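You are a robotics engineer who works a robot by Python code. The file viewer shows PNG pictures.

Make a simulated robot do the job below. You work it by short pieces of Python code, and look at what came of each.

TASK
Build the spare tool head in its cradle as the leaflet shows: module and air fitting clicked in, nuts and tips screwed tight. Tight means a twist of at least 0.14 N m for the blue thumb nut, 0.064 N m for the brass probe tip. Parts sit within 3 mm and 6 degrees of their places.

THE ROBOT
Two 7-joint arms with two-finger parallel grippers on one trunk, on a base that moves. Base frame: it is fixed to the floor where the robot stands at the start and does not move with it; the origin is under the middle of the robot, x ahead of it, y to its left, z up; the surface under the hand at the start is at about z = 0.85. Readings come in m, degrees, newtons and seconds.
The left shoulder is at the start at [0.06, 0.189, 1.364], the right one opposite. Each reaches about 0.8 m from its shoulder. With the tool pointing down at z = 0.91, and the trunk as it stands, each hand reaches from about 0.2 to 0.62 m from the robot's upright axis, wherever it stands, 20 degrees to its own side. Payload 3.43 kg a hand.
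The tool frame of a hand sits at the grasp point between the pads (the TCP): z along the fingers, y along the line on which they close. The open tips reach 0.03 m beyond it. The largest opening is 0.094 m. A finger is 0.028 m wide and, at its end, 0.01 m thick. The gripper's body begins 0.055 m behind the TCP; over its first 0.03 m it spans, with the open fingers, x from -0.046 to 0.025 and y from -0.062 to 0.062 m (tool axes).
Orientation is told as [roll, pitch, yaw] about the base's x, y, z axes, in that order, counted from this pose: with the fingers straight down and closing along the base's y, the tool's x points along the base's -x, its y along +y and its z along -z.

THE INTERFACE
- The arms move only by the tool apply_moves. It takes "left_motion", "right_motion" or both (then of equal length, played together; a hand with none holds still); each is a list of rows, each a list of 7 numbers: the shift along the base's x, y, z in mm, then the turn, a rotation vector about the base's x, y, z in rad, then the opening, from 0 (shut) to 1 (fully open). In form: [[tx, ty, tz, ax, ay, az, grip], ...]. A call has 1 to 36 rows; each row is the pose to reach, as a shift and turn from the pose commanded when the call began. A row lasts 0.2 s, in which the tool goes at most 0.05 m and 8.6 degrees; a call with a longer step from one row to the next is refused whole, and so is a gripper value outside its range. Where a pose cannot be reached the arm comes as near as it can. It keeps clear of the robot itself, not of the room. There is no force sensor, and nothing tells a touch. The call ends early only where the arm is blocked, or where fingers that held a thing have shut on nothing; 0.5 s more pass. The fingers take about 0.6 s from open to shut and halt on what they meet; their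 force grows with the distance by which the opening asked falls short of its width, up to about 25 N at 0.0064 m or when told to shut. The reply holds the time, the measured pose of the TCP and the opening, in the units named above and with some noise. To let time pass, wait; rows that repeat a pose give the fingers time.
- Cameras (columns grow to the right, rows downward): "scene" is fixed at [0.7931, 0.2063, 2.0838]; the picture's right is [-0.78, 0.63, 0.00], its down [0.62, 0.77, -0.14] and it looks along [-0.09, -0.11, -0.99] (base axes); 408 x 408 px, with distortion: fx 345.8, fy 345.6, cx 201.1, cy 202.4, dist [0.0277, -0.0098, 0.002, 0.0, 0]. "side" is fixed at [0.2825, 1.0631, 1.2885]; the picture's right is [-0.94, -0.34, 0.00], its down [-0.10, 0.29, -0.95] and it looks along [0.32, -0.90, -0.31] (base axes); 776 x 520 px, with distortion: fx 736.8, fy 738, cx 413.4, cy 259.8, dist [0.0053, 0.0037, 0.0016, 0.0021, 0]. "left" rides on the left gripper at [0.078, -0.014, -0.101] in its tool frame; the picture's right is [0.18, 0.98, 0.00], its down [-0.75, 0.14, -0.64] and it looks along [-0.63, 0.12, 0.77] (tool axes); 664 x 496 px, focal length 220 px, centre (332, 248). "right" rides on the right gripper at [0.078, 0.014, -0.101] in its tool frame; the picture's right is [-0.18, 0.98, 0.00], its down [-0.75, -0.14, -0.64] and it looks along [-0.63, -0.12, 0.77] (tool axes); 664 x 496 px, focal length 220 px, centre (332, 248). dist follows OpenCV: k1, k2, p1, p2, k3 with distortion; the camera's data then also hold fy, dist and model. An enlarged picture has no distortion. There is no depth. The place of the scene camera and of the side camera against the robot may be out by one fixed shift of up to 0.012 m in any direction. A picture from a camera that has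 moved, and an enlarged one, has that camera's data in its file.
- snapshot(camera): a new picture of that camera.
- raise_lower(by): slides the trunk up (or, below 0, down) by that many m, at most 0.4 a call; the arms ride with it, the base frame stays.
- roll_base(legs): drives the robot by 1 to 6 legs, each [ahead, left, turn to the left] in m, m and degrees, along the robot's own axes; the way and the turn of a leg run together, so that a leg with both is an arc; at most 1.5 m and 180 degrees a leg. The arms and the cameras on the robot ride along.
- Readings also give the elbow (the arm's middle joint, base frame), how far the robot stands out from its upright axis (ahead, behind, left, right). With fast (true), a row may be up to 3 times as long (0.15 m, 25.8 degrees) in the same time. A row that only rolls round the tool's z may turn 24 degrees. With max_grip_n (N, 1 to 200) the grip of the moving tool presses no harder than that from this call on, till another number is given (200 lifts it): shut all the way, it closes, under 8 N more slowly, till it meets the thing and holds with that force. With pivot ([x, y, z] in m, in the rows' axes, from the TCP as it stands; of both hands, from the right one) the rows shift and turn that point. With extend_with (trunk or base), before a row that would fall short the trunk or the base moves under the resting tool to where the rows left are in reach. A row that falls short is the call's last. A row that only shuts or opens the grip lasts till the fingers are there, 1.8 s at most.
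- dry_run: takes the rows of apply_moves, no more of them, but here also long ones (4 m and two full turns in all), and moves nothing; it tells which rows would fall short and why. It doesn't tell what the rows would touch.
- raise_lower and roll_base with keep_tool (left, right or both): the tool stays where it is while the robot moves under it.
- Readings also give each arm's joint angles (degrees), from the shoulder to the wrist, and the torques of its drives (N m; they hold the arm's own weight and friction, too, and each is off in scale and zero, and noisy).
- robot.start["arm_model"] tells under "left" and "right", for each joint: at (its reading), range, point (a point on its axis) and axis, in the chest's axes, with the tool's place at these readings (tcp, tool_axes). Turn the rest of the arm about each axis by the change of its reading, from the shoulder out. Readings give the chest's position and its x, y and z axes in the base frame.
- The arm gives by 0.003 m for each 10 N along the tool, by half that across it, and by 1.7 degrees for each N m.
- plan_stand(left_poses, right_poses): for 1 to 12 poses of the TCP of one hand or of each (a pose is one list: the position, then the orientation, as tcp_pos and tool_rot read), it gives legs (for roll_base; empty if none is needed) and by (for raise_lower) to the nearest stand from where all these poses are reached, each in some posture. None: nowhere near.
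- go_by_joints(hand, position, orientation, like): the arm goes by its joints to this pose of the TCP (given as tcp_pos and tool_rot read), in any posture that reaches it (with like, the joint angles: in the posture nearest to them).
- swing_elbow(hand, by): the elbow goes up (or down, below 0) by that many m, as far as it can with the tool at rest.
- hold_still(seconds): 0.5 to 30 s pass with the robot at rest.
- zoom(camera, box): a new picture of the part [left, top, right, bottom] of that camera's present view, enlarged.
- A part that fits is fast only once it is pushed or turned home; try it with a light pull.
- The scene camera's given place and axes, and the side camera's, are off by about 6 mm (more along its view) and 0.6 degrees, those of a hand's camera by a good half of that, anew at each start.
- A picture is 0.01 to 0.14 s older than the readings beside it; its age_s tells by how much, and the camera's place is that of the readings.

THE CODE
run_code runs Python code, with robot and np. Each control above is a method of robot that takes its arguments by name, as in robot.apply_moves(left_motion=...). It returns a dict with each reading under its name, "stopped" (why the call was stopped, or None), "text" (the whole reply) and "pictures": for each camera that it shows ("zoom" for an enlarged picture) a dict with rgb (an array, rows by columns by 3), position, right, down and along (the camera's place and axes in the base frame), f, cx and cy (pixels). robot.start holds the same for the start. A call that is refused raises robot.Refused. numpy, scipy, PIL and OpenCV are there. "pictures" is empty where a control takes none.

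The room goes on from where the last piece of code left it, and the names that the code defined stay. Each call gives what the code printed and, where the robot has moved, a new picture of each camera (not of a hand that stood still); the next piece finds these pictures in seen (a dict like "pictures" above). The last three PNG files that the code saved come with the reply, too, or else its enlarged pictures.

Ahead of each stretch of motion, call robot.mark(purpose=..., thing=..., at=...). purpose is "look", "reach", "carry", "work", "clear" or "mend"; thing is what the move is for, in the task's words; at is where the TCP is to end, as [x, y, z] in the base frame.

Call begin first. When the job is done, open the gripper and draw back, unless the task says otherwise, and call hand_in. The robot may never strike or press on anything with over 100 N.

Request:
begin()

```text
The code runs in /workdir/runs/start0.
time_s: 0.0
left_tcp_pos: [0.4479, 0.1543, 1.1194]
left_tool_rot: [0.0, 0.1, 0.0]
left_grip_width: 0.0944
left_joint angles: [-5.1, 32.6, 25.0, 96.6, 0.0, 25.7, 5.1]
left_joint torques: [-0.17, -12.55, -7.49, -3.33, 0.04, 0.0, 0.02]
left_elbow: [0.2962, 0.1666, 1.553]
right_tcp_pos: [0.3469, -0.2251, 1.1388]
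right_tool_rot: [0.0, 0.1, 0.0]
right_grip_width: 0.0939
right_joint angles: [7.1, 19.2, 26.5, 120.6, 0.0, 13.6, -7.1]
right_joint torques: [0.46, -8.89, -7.37, -1.24, 0.0, 0.0, -0.04]
right_elbow: [0.2517, -0.2127, 1.6003]
trunk travel left (down, up): [-0.936, 0.054]
robot x, y, heading: [-0.0003, -0.0026, 0.2]
stands out: [0.494, 0.23, 0.26, 0.287]
chest position: [0.0025, -0.0018, 1.3637]
chest axes: [[1.0, 0.0, -0.0017], [0.0, 1.0, 0.0002], [0.0017, -0.0002, 1.0]]
at 0 s; pictures: scene, right, left, side
```

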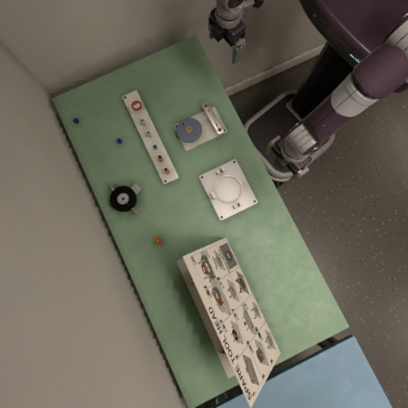

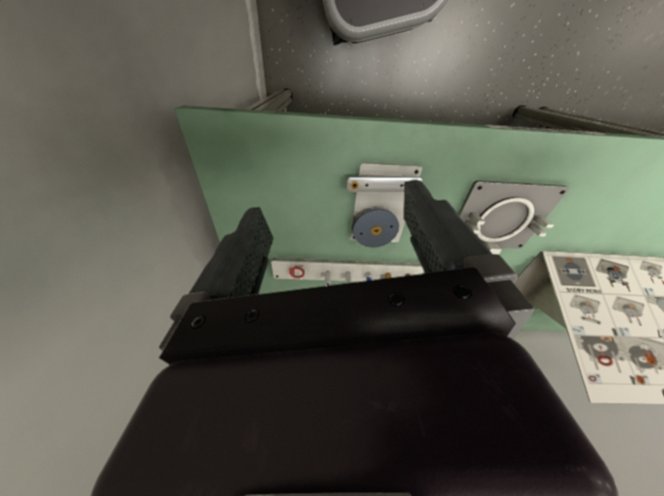

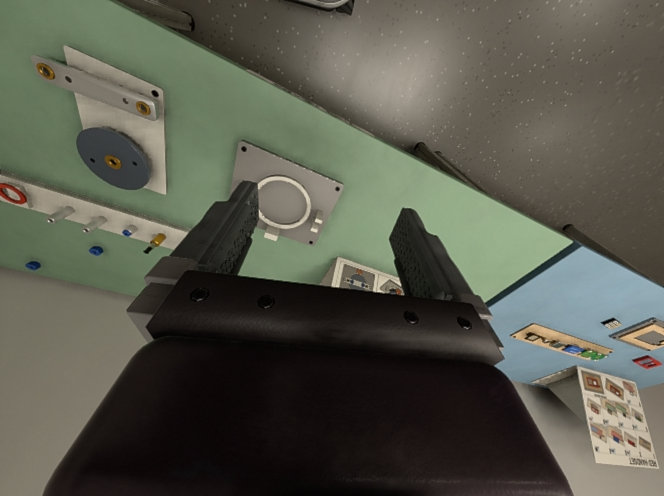

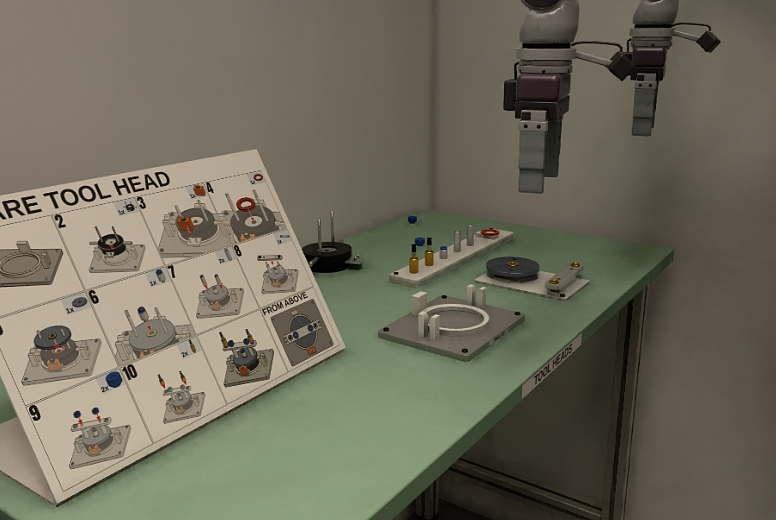

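```python
from PIL import Image
import json
def sv(p,name): Image.fromarray(np.asarray(p['rgb']).astype(np.uint8)).save(name)
def Z(cam,box,name=None):
    r=robot.zoom(camera=cam,box=box); p=r['pictures']['zoom']
    if name: sv(p,name)
    return p
p=Z('side',[0,160,180,340],'l1.png'); print(p['rgb'].shape, {k:v for k,v in p.items() if k!='rgb'})
p=Z('side',[140,150,320,330],'l2.png')
p=Z('side',[0,280,200,480],'l3.png')
print(robot.start.keys()); print(robot.start['arm_model'])
```

```text
(519, 776, 3) {'position': array([0.2825, 1.0631, 1.2885]), 'right': array([-0.9409, -0.3386,  0.    ]), 'down': array([-0.1035,  0.2877, -0.9521]), 'along': array([ 0.3224, -0.8959, -0.3057]), 'f': 2125.4, 'cx': 1201.7, 'cy': 288.7, 'age_s': 0.026}
dict_keys(['stopped', 'text', 'time_s', 'left_tcp_pos', 'left_tool_rot', 'left_grip_width', 'left_joint angles', 'left_joint torques', 'left_elbow', 'right_tcp_pos', 'right_tool_rot', 'right_grip_width', 'right_joint angles', 'right_joint torques', 'right_elbow', 'trunk travel left (down, up)', 'robot x, y, heading', 'stands out', 'chest position', 'chest axes', 'pictures', 'arm_model'])
{'left': {'at': [-5.08, 32.64, 25.02, 96.62, -0.01, 25.7, 5.08], 'range': [[-129.0, 129.0], [-18.0, 155.0], [-26.0, 95.0], [2.0, 147.0], [-164.0, 164.0], [-115.0, 55.0], [-172.0, 172.0]], 'point': [[0.0579, 0.1891, -0.0995], [0.0577, 0.1891, 0.0005], [0.1428, 0.1816, 0.1343], [0.2947, 0.1681, 0.1902], [0.3634, 0.162, 0.1274], [0.4432, 0.1549, -0.0382], [0.4433, 0.1549, -0.1082]], 'axis': [[-0.0017, 0.0002, 1.0], [0.0885, 0.9961, -0.0001], [0.0885, 0.9961, -0.0001], [0.0885, 0.9961, -0.0001], [-0.4339, 0.0386, 0.9001], [0.0887, 0.9961, 0.0], [-0.0022, 0.0002, 1.0]], 'slides': [False, False, False, False, False, False, False], 'tcp': [0.4436, 0.1548, -0.2432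], 'tool_axes': [[-1.0, 0.0001, -0.0022], [0.0001, 1.0, -0.0002], [0.0022, -0.0002, -1.0]]}, 'right': {'at': [7.09, 19.19, 26.49, 120.63, 0.01, 13.64, -7.09], 'range': [[-129.0, 129.0], [-18.0, 155.0], [-26.0, 95.0], [2.0, 147.0], [-164.0, 164.0], [-115.0, 55.0], [-172.0, 172.0]], 'point': [[0.0579, -0.1885, -0.0995], [0.0577, -0.1885, 0.0005], [0.1092, -0.1949, 0.1506], [0.2459, -0.2119, 0.2369], [0.2997, -0.2186, 0.1611], [0.3432, -0.224, -0.0176], [0.3434, -0.224, -0.0876]], 'axis': [[0.0017, -0.0002, -1.0], [0.1234, 0.9924, 0.0], [0.1234, 0.9924, 0.0], [0.1234, 0.9924, 0.0], [0.2363, -0.0294, -0.9712], [0.1235, 0.9923, 0.0], [0.0023, -0.0003, -1.0]], 'slides': [False, False, False, False, False, False, False], 'tcp': [0.3437, -0.2241, -0.2226], 'tool_axes': [[-1.0, 0.0, -0.0023], [0.0, 1.0, -0.0003], [0.0023, -0.0003, -1.0]]}}
at 0 s; pictures: l1.png, l2.png, l3.png
```

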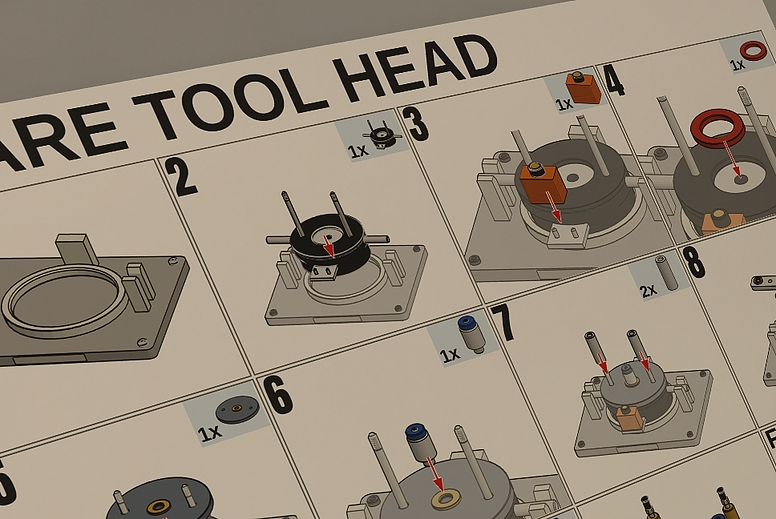

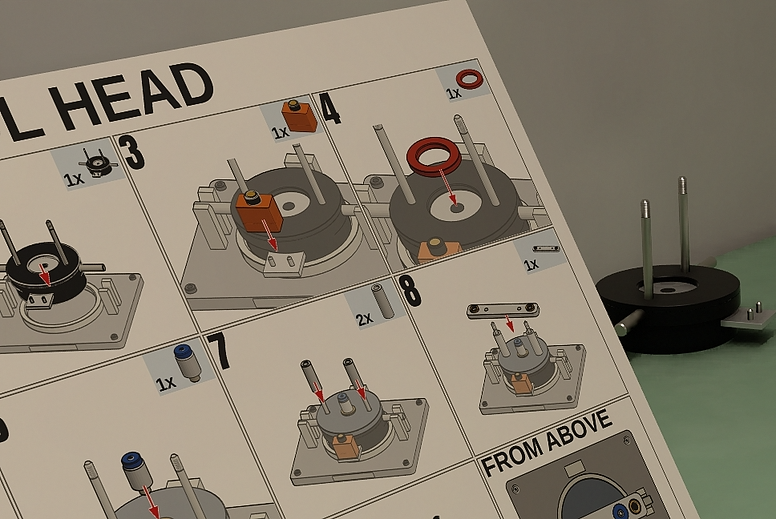

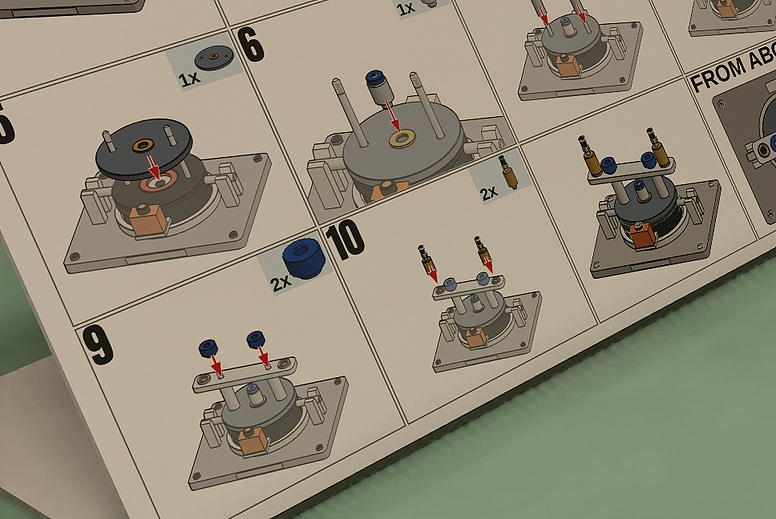

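```python
p=Z('side',[215,295,345,395],'l1.png')
p=Z('side',[150,170,280,265],'l2.png')
p=Z('side',[55,195,185,290],'l3.png')
```

```text
at 0 s; pictures: l1.png, l2.png, l3.png
```

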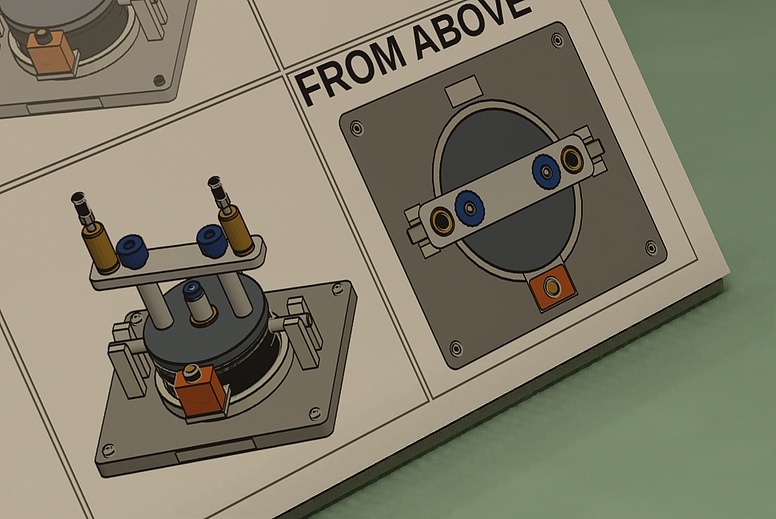

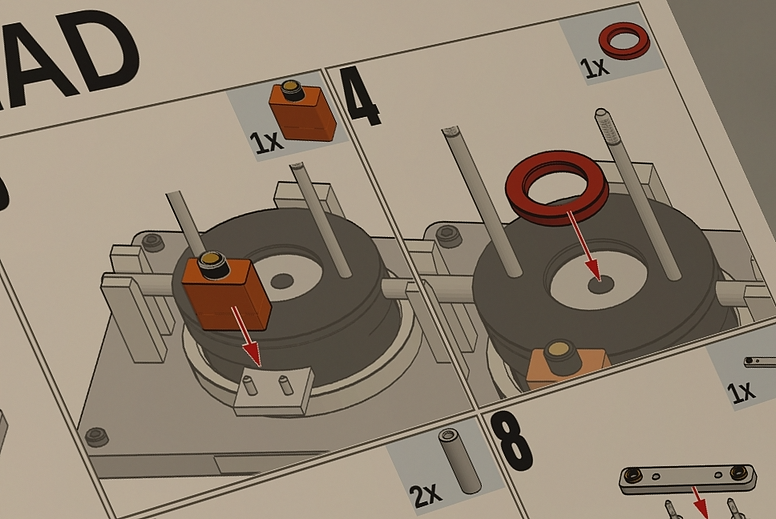

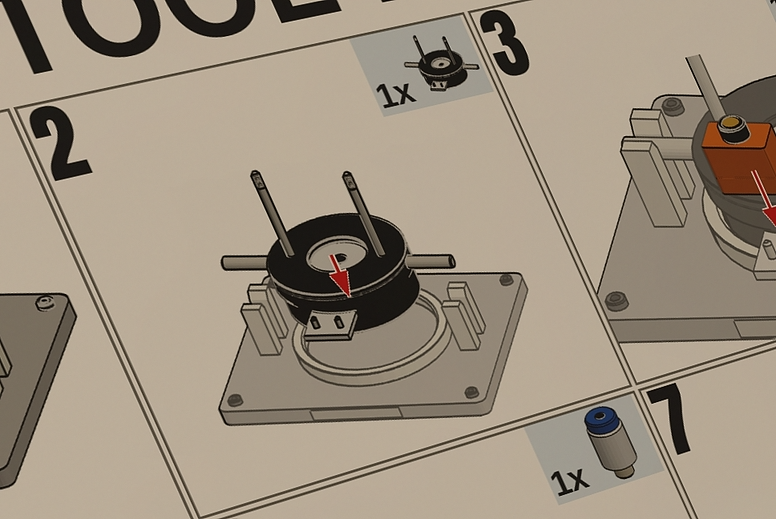

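```python
pa=Z('side',[375,270,530,370],'l1.png')
pb=Z('side',[385,205,515,292],'l2.png')
pc=Z('side',[470,225,600,312],'l3.png')
```

```text
at 0 s; pictures: l1.png, l2.png, l3.png
```

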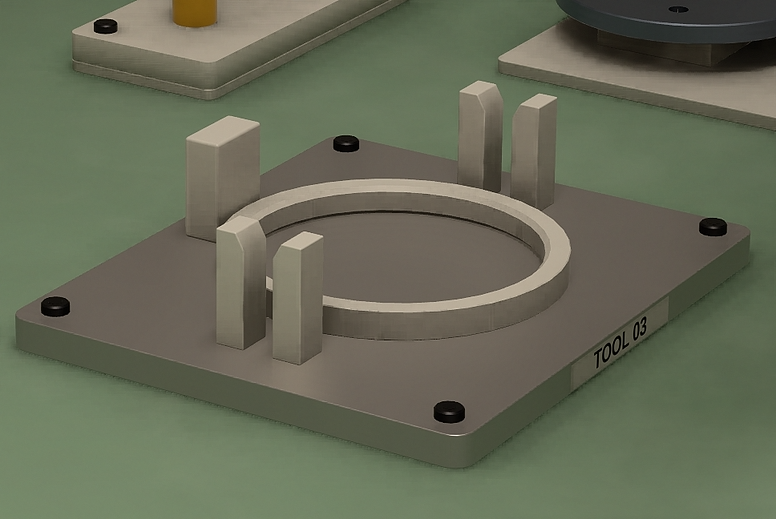

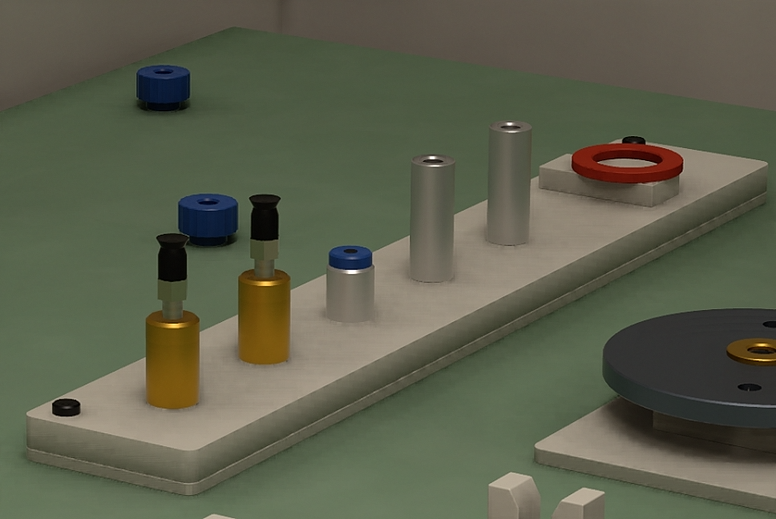

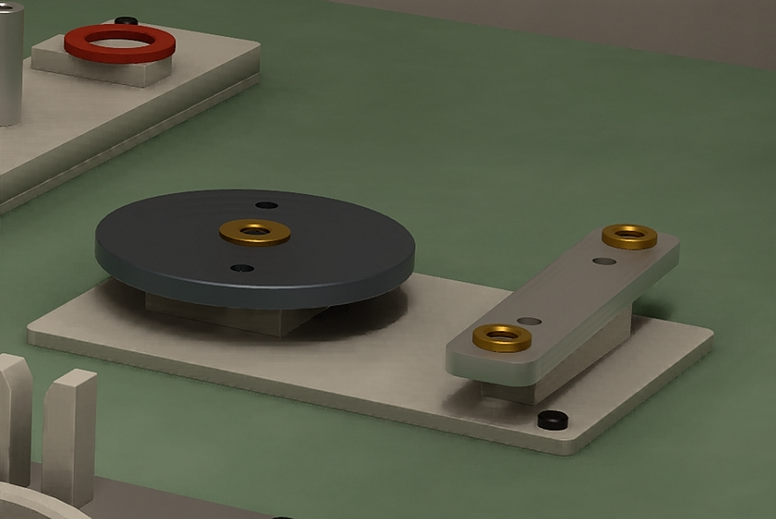

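```python
sa=Z('scene',[190,150,265,225],'l1.png')
sb=Z('scene',[110,85,230,195],'l2.png')
sc=Z('scene',[95,175,175,255],'l3.png')
```

```text
at 0 s; pictures: l1.png, l2.png, l3.png
```

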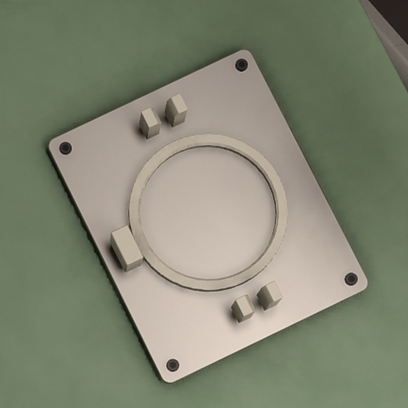

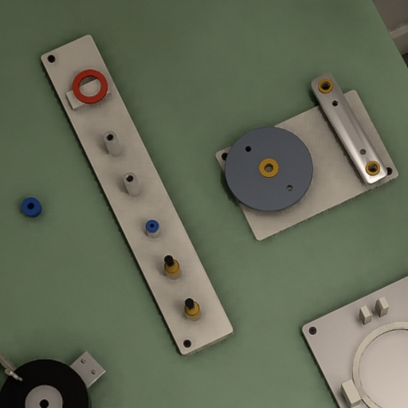

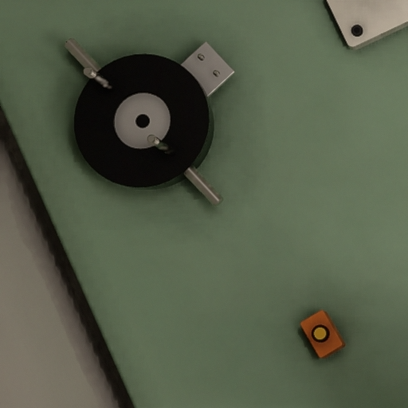

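```python
import cv2
from scipy.spatial.transform import Rotation as Rot
from scipy.optimize import least_squares
np.set_printoptions(precision=4,suppress=True,linewidth=160)
def ray(p,u,v):
    d=np.array(p['right'])*(u-p['cx'])/p['f']+np.array(p['down'])*(v-p['cy'])/p.get('fy',p['f'])+np.array(p['along'])
    return np.array(p['position']),d/np.linalg.norm(d)
def onz(p,u,v,z):
    o,d=ray(p,u,v); return o+d*(z-o[2])/d[2]
def proj(p,X):
    X=np.asarray(X)-np.array(p['position'])
    z=X@np.array(p['along'])
    return np.stack([p['cx']+p['f']*(X@np.array(p['right']))/z,p['cy']+p.get('fy',p['f'])*(X@np.array(p['down']))/z],-1)
def tri(*obs):
    A=np.zeros((3,3));b=np.zeros(3);rs=[]
    for p,u,v in obs:
        o,d=ray(p,u,v);M=np.eye(3)-np.outer(d,d);A+=M;b+=M@o;rs.append((o,M))
    X=np.linalg.solve(A,b)
    return X,[round(1000*float(np.linalg.norm(M@(X-o))),2) for o,M in rs]
for n,a,b in [('A',(449,408),(351,279)),('B',(713,224),(241,64)),('C',(346,141),(65,148)),('D',(55,303),(172,365))]:
    print(n,tri((pa,*a),(sa,*b)))
for n,a,b in [('tip1',(172,238),(190,302)),('tip2',(265,199),(169,260)),('fit',(351,250),(152,226)),('sp1',(433,160),(130,177)),('sp2',(510,126),(110,137)),('ring',(627,157),(89,86)),('nut1',(208,201),(30,206))]:
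    print(n,tri((pb,*a),(sb,*b)))
for n,a,b in [('cov',(255,230),(268,168)),('h1',(242,268),(290,188)),('h2',(266,205),(248,148)),('b1',(502,335),(373,168)),('b2',(629,233),(325,86))]:
    print(n,tri((pc,*a),(sb,*b)))
print(onz(sc,142,121,0.875),onz(sc,320,333,0.88))
print(onz(seen['scene'] if 'seen' in globals() and seen else robot.start['pictures']['scene'],76,121,0.86))
print({k:v for k,v in robot.start['pictures']['left'].items() if k!='rgb'})
la=Z('left',[220,130,360,250],'l1.png')
lb=Z('left',[20,40,200,200],'l2.png')
ra=Z('right',[450,170,580,260],'l3.png')
print({k:v for k,v in la.items() if k!='rgb'})
```

```text
A (array([0.5299, 0.1871, 0.8691]), [5.28, 5.28])
B (array([0.4922, 0.0309, 0.8679]), [5.98, 5.98])
C (array([0.6188, 0.001 , 0.8682]), [6.38, 6.38])
D (array([0.6565, 0.1565, 0.8693]), [5.55, 5.55])
tip1 (array([ 0.7038, -0.0914,  0.9202]), [6.31, 6.31])
tip2 (array([ 0.6924, -0.1396,  0.9197]), [7.21, 7.21])
fit (array([ 0.6808, -0.1884,  0.8909]), [7.67, 7.67])
sp1 (array([ 0.6684, -0.2382,  0.9081]), [6.82, 6.82])
sp2 (array([ 0.6572, -0.2861,  0.9079]), [7.67, 7.67])
ring (array([ 0.6357, -0.3575,  0.8803]), [8.57, 8.57])
nut1 (array([ 0.7661, -0.2955,  0.8693]), [8.26, 8.26])
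cov (array([ 0.5447, -0.1639,  0.8805]), [7.54, 7.54])
h1 (array([ 0.5408, -0.132 ,  0.8793]), [6.9, 6.9])
h2 (array([ 0.5475, -0.195 ,  0.8787]), [6.96, 6.96])
b1 (array([ 0.4588, -0.0927,  0.8815]), [6.7, 6.7])
b2 (array([ 0.4395, -0.1964,  0.8809]), [7.52, 7.52])
[ 0.8913 -0.1108  0.875 ] [0.8853 0.0825 0.88  ]
[ 0.8515 -0.456   0.86  ]
{'position': array([0.3697, 0.1402, 1.2199]), 'right': array([-0.1858,  0.9826,  0.0016]), 'down': array([0.7544, 0.1416, 0.6409]), 'along': array([ 0.6295,  0.1202, -0.7676]), 'f': 220.0, 'cx': 332.0, 'cy': 248.0, 'age_s': 0.031}
{'position': array([0.3697, 0.1402, 1.2199]), 'right': array([-0.1858,  0.9826,  0.0016]), 'down': array([0.7544, 0.1416, 0.6409]), 'along': array([ 0.6295,  0.1202, -0.7676]), 'f': 909.2, 'cx': 505.6, 'cy': 487.7, 'age_s': 0.031}
at 0 s; pictures: l1.png, l2.png, l3.png
```

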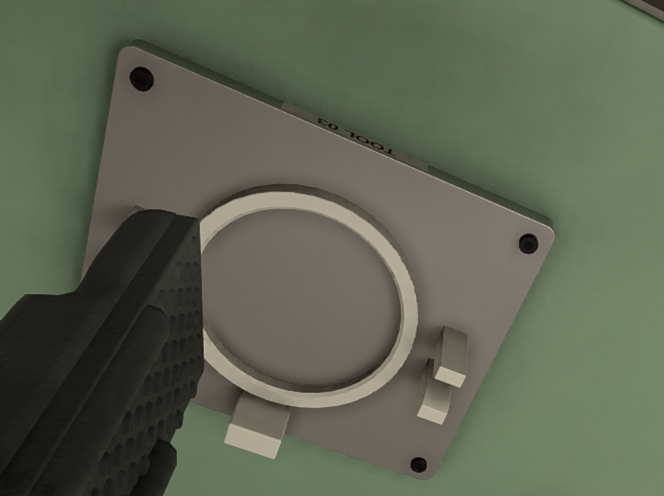

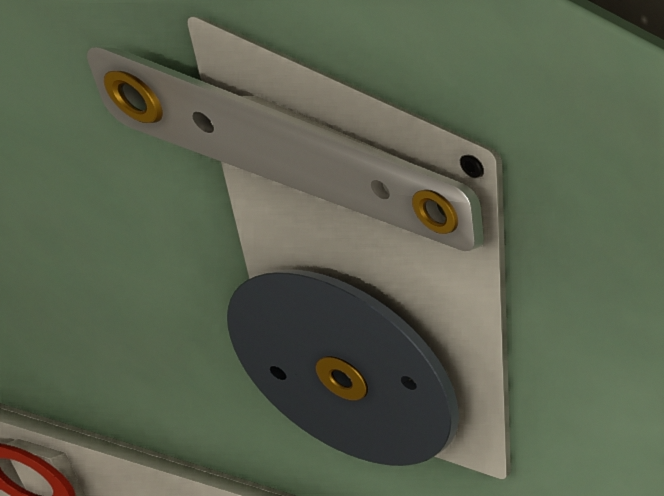

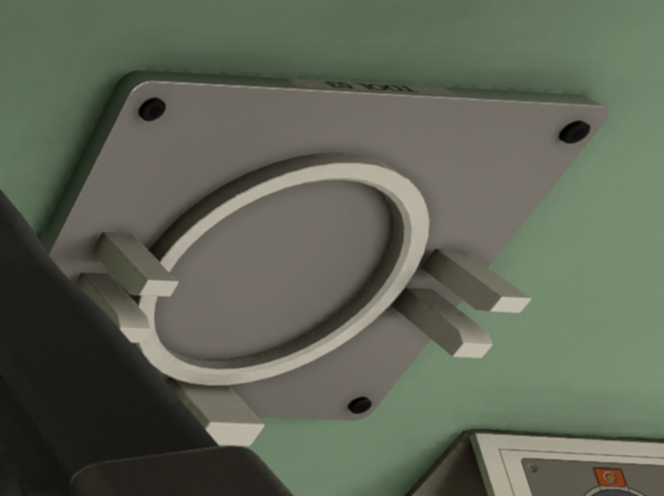

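```python
for i in range(4):
    r=robot.snapshot(camera='left'); print(r['text'][:400]); print({k:v for k,v in r['pictures']['left'].items() if k!='rgb'})
print(r.keys())
s0=Z('scene',[0,0,408,408],'l1.png')
s1=Z('scene',[200,0,408,208],'l2.png')
s2=Z('side',[400,240,776,520],'l3.png')
print({k:v for k,v in s0.items() if k!='rgb'})
```

```text
taken
{'position': array([0.3697, 0.1402, 1.2199]), 'right': array([-0.1858,  0.9826,  0.0016]), 'down': array([0.7544, 0.1416, 0.6409]), 'along': array([ 0.6295,  0.1202, -0.7676]), 'f': 220.0, 'cx': 332.0, 'cy': 248.0, 'age_s': 0.031}
taken
{'position': array([0.3697, 0.1402, 1.2199]), 'right': array([-0.1858,  0.9826,  0.0016]), 'down': array([0.7544, 0.1416, 0.6409]), 'along': array([ 0.6295,  0.1202, -0.7676]), 'f': 220.0, 'cx': 332.0, 'cy': 248.0, 'age_s': 0.031}
taken
{'position': array([0.3697, 0.1402, 1.2199]), 'right': array([-0.1858,  0.9826,  0.0016]), 'down': array([0.7544, 0.1416, 0.6409]), 'along': array([ 0.6295,  0.1202, -0.7676]), 'f': 220.0, 'cx': 332.0, 'cy': 248.0, 'age_s': 0.031}
taken
{'position': array([0.3697, 0.1402, 1.2199]), 'right': array([-0.1858,  0.9826,  0.0016]), 'down': array([0.7544, 0.1416, 0.6409]), 'along': array([ 0.6295,  0.1202, -0.7676]), 'f': 220.0, 'cx': 332.0, 'cy': 248.0, 'age_s': 0.031}
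dict_keys(['stopped', 'text', 'taken', 'pictures'])
{'position': array([0.7931, 0.2063, 2.0838]), 'right': array([-0.7765,  0.6301,  0.    ]), 'down': array([ 0.6239,  0.7688, -0.1402]), 'along': array([-0.0883, -0.1089, -0.9901]), 'f': 348.5, 'cx': 201.0, 'cy': 203.0, 'age_s': 0.016}
at 0 s; pictures: l1.png, l2.png, l3.png
```

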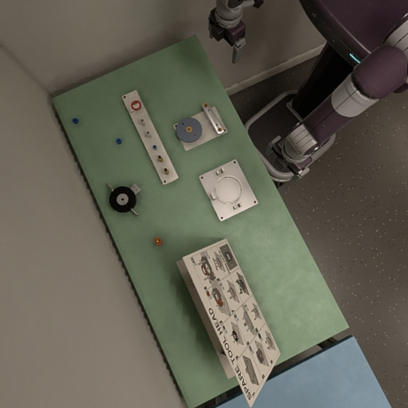

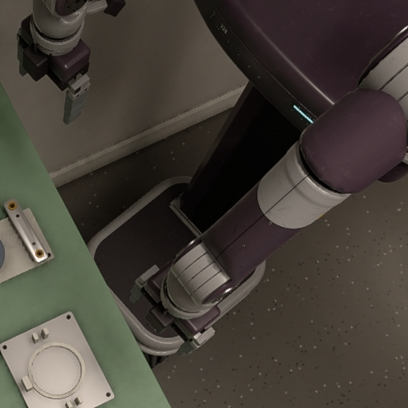

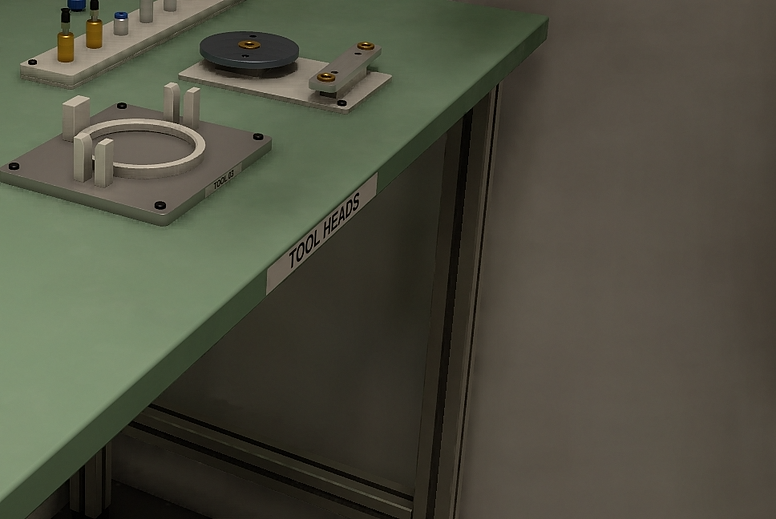

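```python
print('table',[onz(s0,u,v,0.85) for u,v in [(195,36),(52,96),(349,328)]])
print('base',[onz(s1,u,v,0.2) for u,v in [(88,248),(165,357),(265,275),(172,178),(172,205),(200,232)]])
print('leaflet',[onz(s0,u,v,z) for u,v,z in [(226,238,.86),(280,353,.86),(181,258,1.1),(177,262,.85)]])
print('chest',[onz(s1,u,v,1.3) for u,v in [(200,15),(250,80),(300,125)]])
ru=Z('right',[230,0,660,200],'l1.png')
lu=Z('left',[100,0,664,300],'l2.png')
sg=Z('side',[480,0,740,200],'l3.png')
```

```text
table [array([ 0.2932, -0.4463,  0.85  ]), array([ 0.861 , -0.5941,  0.85  ]), array([0.5627, 0.7215, 0.85  ])]
base [array([ 0.1618, -0.1829,  0.2   ]), array([0.1994, 0.1987, 0.2   ]), array([-0.1803,  0.1985,  0.2   ]), array([-0.1666, -0.1914,  0.2   ]), array([-0.112 , -0.1287,  0.2   ]), array([-0.1209, -0.0157,  0.2   ])]
leaflet [array([0.694 , 0.2228, 0.86  ]), array([0.798 , 0.6313, 0.86  ]), array([0.8463, 0.1832, 1.1   ]), array([0.8793, 0.1794, 0.85  ])]
chest [array([ 0.2232, -0.1012,  1.3   ]), array([0.2336, 0.0046, 1.3   ]), array([0.2259, 0.088 , 1.3   ])]
at 0 s; pictures: l1.png, l2.png, l3.png
```

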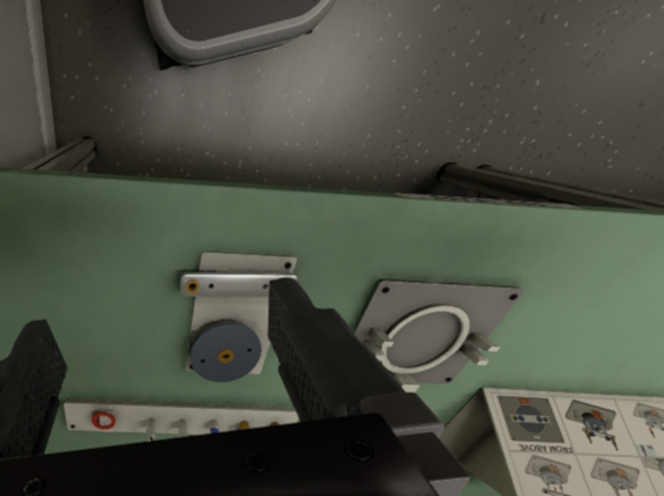

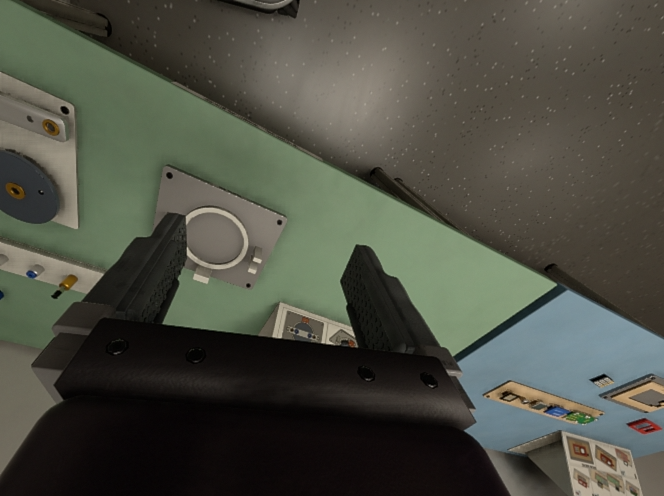

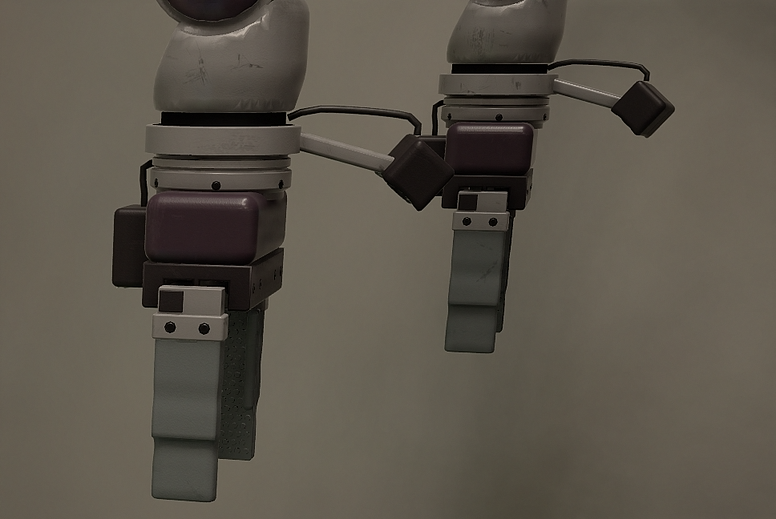

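```python
print([onz(ru,u,v,0.0) for u,v in [(447,171),(88,146),(485,170),(55,150),(42,10)]])
print([onz(lu,u,v,0.0) for u,v in [(377,174),(398,183),(107,30),(551,269)]])
print(tri((ru,447,171),(lu,377,174)),tri((ru,485,170),(lu,398,183)))
print([onz(ru,u,v,0.2) for u,v in [(190,63),(305,32),(150,25),(335,5)]])
a=Z('right',[490,80,664,170],'l1.png')
b=Z('left',[390,120,510,210],'l2.png')
c=Z('side',[380,380,660,520],'l3.png')
```

```text
[array([0.6081, 0.6492, 0.    ]), array([ 0.3394, -0.4343,  0.    ]), array([0.6271, 0.7649, 0.    ]), array([ 0.3306, -0.5355,  0.    ]), array([ 0.0522, -0.4594,  0.    ])]
[array([0.6131, 0.6584, 0.    ]), array([0.6315, 0.7692, 0.    ]), array([ 0.3572, -0.4222,  0.    ]), array([0.9081, 1.8629, 0.    ])]
(array([ 0.6192,  0.6742, -0.0365]), [1.16, 1.16]) (array([ 0.6339,  0.7789, -0.0182]), [1.53, 1.53])
[array([ 0.224 , -0.1264,  0.2   ]), array([0.2212, 0.1216, 0.2   ]), array([ 0.1499, -0.2026,  0.2   ]), array([0.1923, 0.1791, 0.2   ])]
at 0 s; pictures: l1.png, l2.png, l3.png
```

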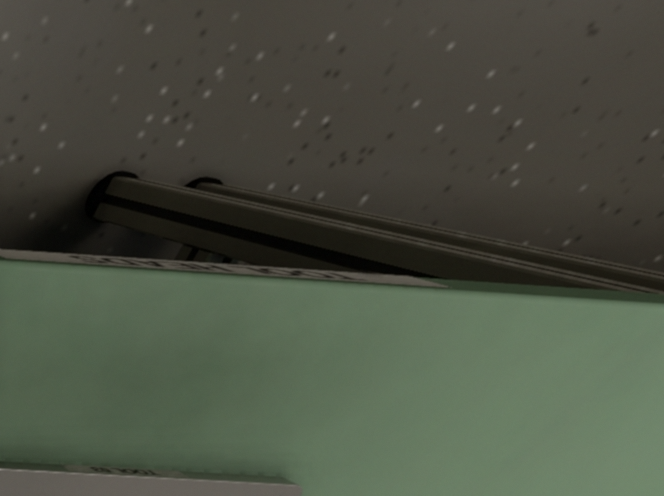

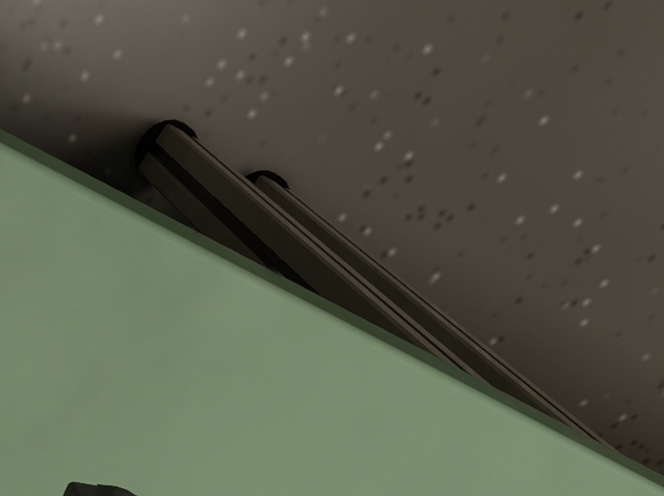

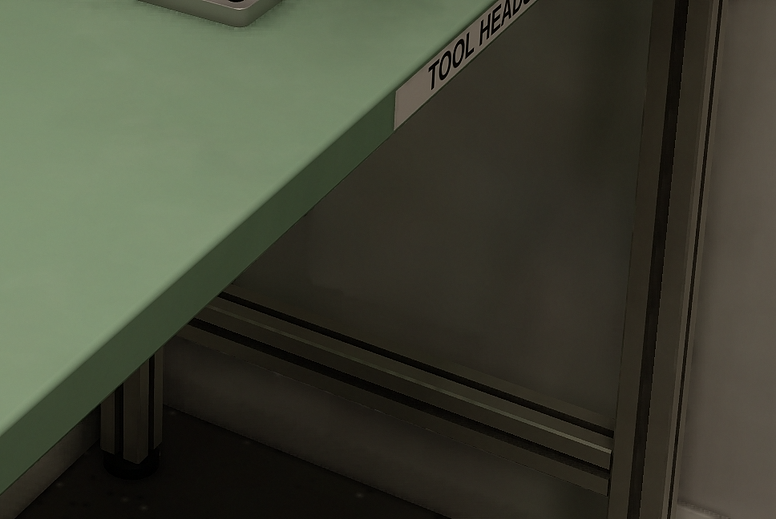

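```python
st=robot.start
R0=np.diag([-1.,1.,-1.])
def Rtool(rpy): return Rot.from_euler('xyz',rpy,degrees=True).as_matrix()@R0
def pose(r,h): return np.array(r[h+'_tcp_pos']),Rtool(r[h+'_tool_rot'])
for h in ['left','right']:
    t,R=pose(st,h);p=st['pictures'][h]
    print(R.T@(p['position']-t),R.T@p['right'],R.T@p['down'],R.T@p['along'])
lf1=Z('left',[180,170,290,253],'l1.png')
lf2=Z('left',[360,195,470,278],'l2.png')
sf1=Z('side',[470,115,600,202],'l3.png')
t,R=pose(st,'left')
for p in (lf1,lf2,sf1):
    print([ (x,y,proj(p,t+R@np.array([x,y,0.03])).round(1)) for y in (-0.057,-0.047,0.047,0.057) for x in (-0.014,0.014)])
```

```text
[ 0.0784 -0.0141 -0.1004] [ 0.1858  0.9826 -0.0013] [-0.7533  0.1416 -0.6422] [-0.6308  0.1202  0.7665]
[ 0.0768  0.0156 -0.1011] [-0.1843  0.9829 -0.0008] [-0.7524 -0.1417 -0.6433] [-0.6324 -0.118   0.7656]
[(-0.014, -0.057, array([400.8, 292.5])), (0.014, -0.057, array([384.6,  65. ])), (-0.014, -0.047, array([488.5, 305.9])), (0.014, -0.047, array([483.8,  82.2])), (-0.014, 0.047, array([1250.8,  422.5])), (0.014, 0.047, array([1337.6,  229.9])), (-0.014, 0.057, array([1325.8,  434. ])), (0.014, 0.057, array([1420.8,  244.2]))]
[(-0.014, -0.057, array([-674.9,  143.1])), (0.014, -0.057, array([-691.1,  -84.4])), (-0.014, -0.047, array([-587.2,  156.5])), (0.014, -0.047, array([-591.9,  -67.2])), (-0.014, 0.047, array([175.1, 273.1])), (0.014, 0.047, array([261.9,  80.5])), (-0.014, 0.057, array([250.1, 284.6])), (0.014, 0.057, array([345.1,  94.8]))]
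[(-0.014, -0.057, array([370.5, 386. ])), (0.014, -0.057, array([496.1, 394.4])), (-0.014, -0.047, array([361.8, 394.6])), (0.014, -0.047, array([488.4, 403.2])), (-0.014, 0.047, array([270.6, 483.9])), (0.014, 0.047, array([408.3, 494.2])), (-0.014, 0.057, array([259.8, 494.4])), (0.014, 0.057, array([398.9, 504.9]))]
at 0 s; pictures: l1.png, l2.png, l3.png
```

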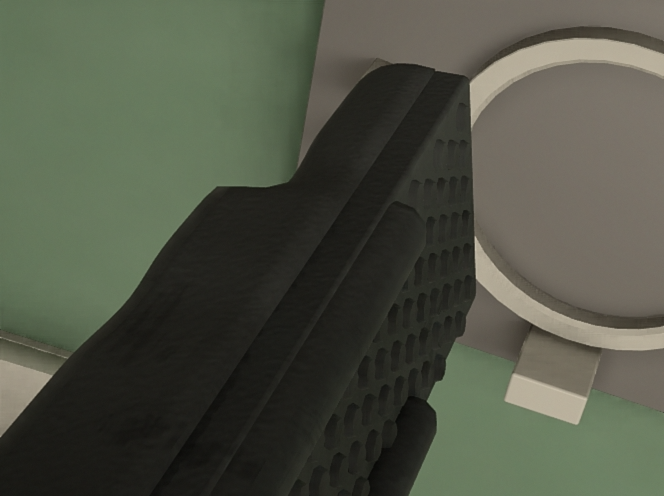

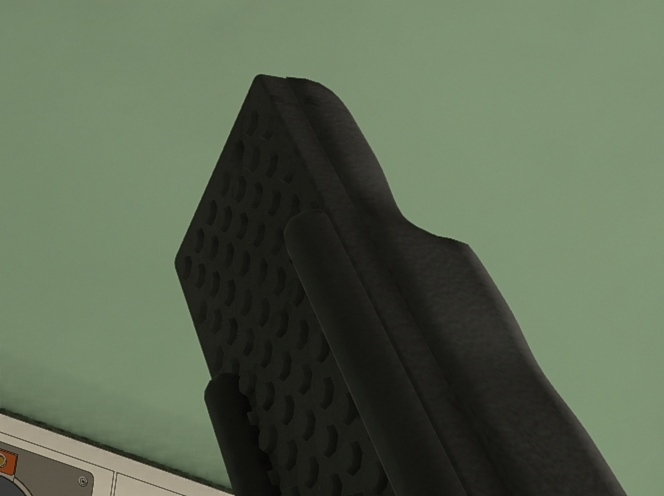

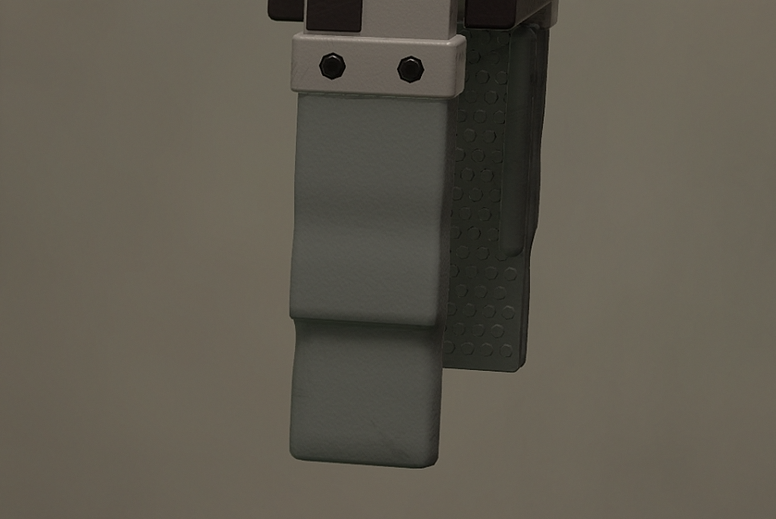

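```python
from PIL import ImageDraw
SZ={'scene':(408,408),'side':(776,520),'left':(664,496),'right':(664,496)}
def snap(cam): return robot.snapshot(camera=cam)['pictures'][cam]
def Zpx(cam,u,v,k=6,name=None):
    W,H=SZ[cam]; w=W/k;h=H/k
    l=min(max(u-w/2,0),W-w);t=min(max(v-h/2,0),H-h)
    p=Z(cam,[int(round(l)),int(round(t)),int(round(l+w)),int(round(t+h))],name); p['cam']=cam
    return p
def mask_of(rgb,kind):
    im=cv2.GaussianBlur(np.asarray(rgb).astype(np.float32),(0,0),0.7);r,g,b=im[...,0],im[...,1],im[...,2];s=r+g+b+1e-3
    if kind=='dark': return (im.max(-1)<62)
    if kind=='brass': return ((r-b)/(r+b+8)>0.36)&(g>0.5*r)&(r>g)
    if kind=='red': return (r>1.9*g)&(r>40)
    if kind=='blue': return (b>1.35*g)&(b>1.6*r)&(b>22)
    if kind=='orange': return (r>1.5*g)&(r>2*b)&(r>35)
def blob(p,kind,near,amin=20,amax=20000,rad=60):
    m=mask_of(p['rgb'],kind).astype(np.uint8)
    m=cv2.morphologyEx(m,cv2.MORPH_CLOSE,np.ones((3,3),np.uint8))
    cs,_=cv2.findContours(m,cv2.RETR_EXTERNAL,cv2.CHAIN_APPROX_NONE)
    best=None
    for c in cs:
        h=cv2.convexHull(c);M=cv2.moments(h)
        if not amin<M['m00']<amax: continue
        q=np.array([M['m10'],M['m01']])/M['m00'];d=np.linalg.norm(q-near)
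        if d<rad and (best is None or d<best[0]): best=(d,q,h)
    return best
def sheet(items,name,cols=8,half=45,k=1.4):
    T=int(2*half*k);rows=(len(items)+cols-1)//cols
    S=Image.new('RGB',(cols*T,rows*T))
    for i,(lab,p,q,h) in enumerate(items):
        im=np.ascontiguousarray(np.asarray(p['rgb']).astype(np.uint8)).copy()
        if h is not None: cv2.polylines(im,[h],True,(0,255,0),1)
        u,v=int(round(q[0])),int(round(q[1]))
        c=Image.fromarray(im).crop((u-half,v-half,u+half,v+half)).resize((T,T),Image.BICUBIC)
        ImageDraw.Draw(c).text((2,2),lab,fill=(255,255,0)); S.paste(c,((i%cols)*T,(i//cols)*T))
    S.save(name)
# shots: nominal camera pose -> id ; corrections per camera in camera frame
CAL={c:np.zeros(6) for c in SZ}
def Rc(p): 
    M=np.stack([p['right'],p['down'],p['along']],1);U,_,V=np.linalg.svd(M);return U@V
def corr(p,cam=None,d=None):
    d=CAL[cam or p['cam']] if d is None else d
    R=Rc(p);q=dict(p);q['position']=np.array(p['position'])+R@d[:3];R=R@Rot.from_rotvec(d[3:]).as_matrix()
    q['right'],q['down'],q['along']=R.T;return q
for p,c in [(pa,'side'),(pb,'side'),(pc,'side'),(sg,'side'),(sf1,'side'),(sa,'scene'),(sb,'scene'),(sc,'scene'),(s0,'scene'),(s1,'scene'),(la,'left'),(lb,'left'),(lf1,'left'),(lf2,'left'),(ra,'right'),(ru,'right'),(lu,'left')]: p['cam']=c
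# initial pixel guesses in raw pictures via rays
guess={
'A':('dark',[(pa,449,411),(sa,351,279),(la,528,243),(ra,574,131)]),
'B':('dark',[(pa,713,227),(sa,241,64),(la,141,78),(ra,151,108)]),
'C':('dark',[(pa,346,143),(sa,65,148)]),
'D':('dark',[(pa,55,306),(sa,172,365),(la,418,464),(ra,359,404)]),
'E':('dark',[(pc,553,420),(sb,389,171),(lb,471,166),(ru,288,265)]),
'F':('dark',[(pb,66,407),(sb,187,343)]),
'G':('dark',[(sb,51,58),(ru,73,426)]),
'cov':('brass',[(pc,255,231),(sb,268,168),(lb,341,378),(ru,225,356)]),
'b1':('brass',[(pc,502,338),(sb,373,168),(lb,435,211)]),
'b2':('brass',[(pc,629,236),(sb,325,86),(lb,132,96),(ru,192,286)]),
'ring':('red',[(pb,627,163),(sb,89,86),(ru,103,419)]),
'fit':('blue',[(pb,351,257),(sb,152,226)]),
'nut1':('blue',[(pb,208,215),(sb,30,206)]),
'nut2':('blue',[(pb,163,85),(s0,75,121)]),
'tip1':('brass',[(pb,172,360)]),
'tip2':('brass',[(pb,264,317)]),
}
raw={c:dict(st['pictures'][c],cam=c) for c in SZ}
guess['nut1'][1].append((raw['left'],96,251));guess['nut2'][1].append((raw['left'],32,266));guess['fit'][1].append((raw['left'],126,233));guess['tip2'][1].append((raw['left'],157,240))
OBS=[];items=[]
for n,(kind,gs) in guess.items():
    for p,u,v in gs:
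        o,d=ray(p,u,v);X=o+d;c=p['cam']
        z=Zpx(c,*proj(raw[c],X));q=proj(z,X);b=blob(z,kind,q)
        if b is None: print('miss',n,c);items.append((n+' '+c+' X',z,q,None));continue
        OBS.append(dict(n=n,cam=c,p={k:v for k,v in z.items() if k!='rgb'},uv=b[1],shot=0));items.append((n+' '+c,z,b[1],b[2]))
sheet(items,'l1.png')
rf1=Zpx('right',240,235,6,'l2.png');rf2=Zpx('right',425,210,6,'l3.png')
```

```text
at 0 s; pictures: l1.png, l2.png, l3.png
```

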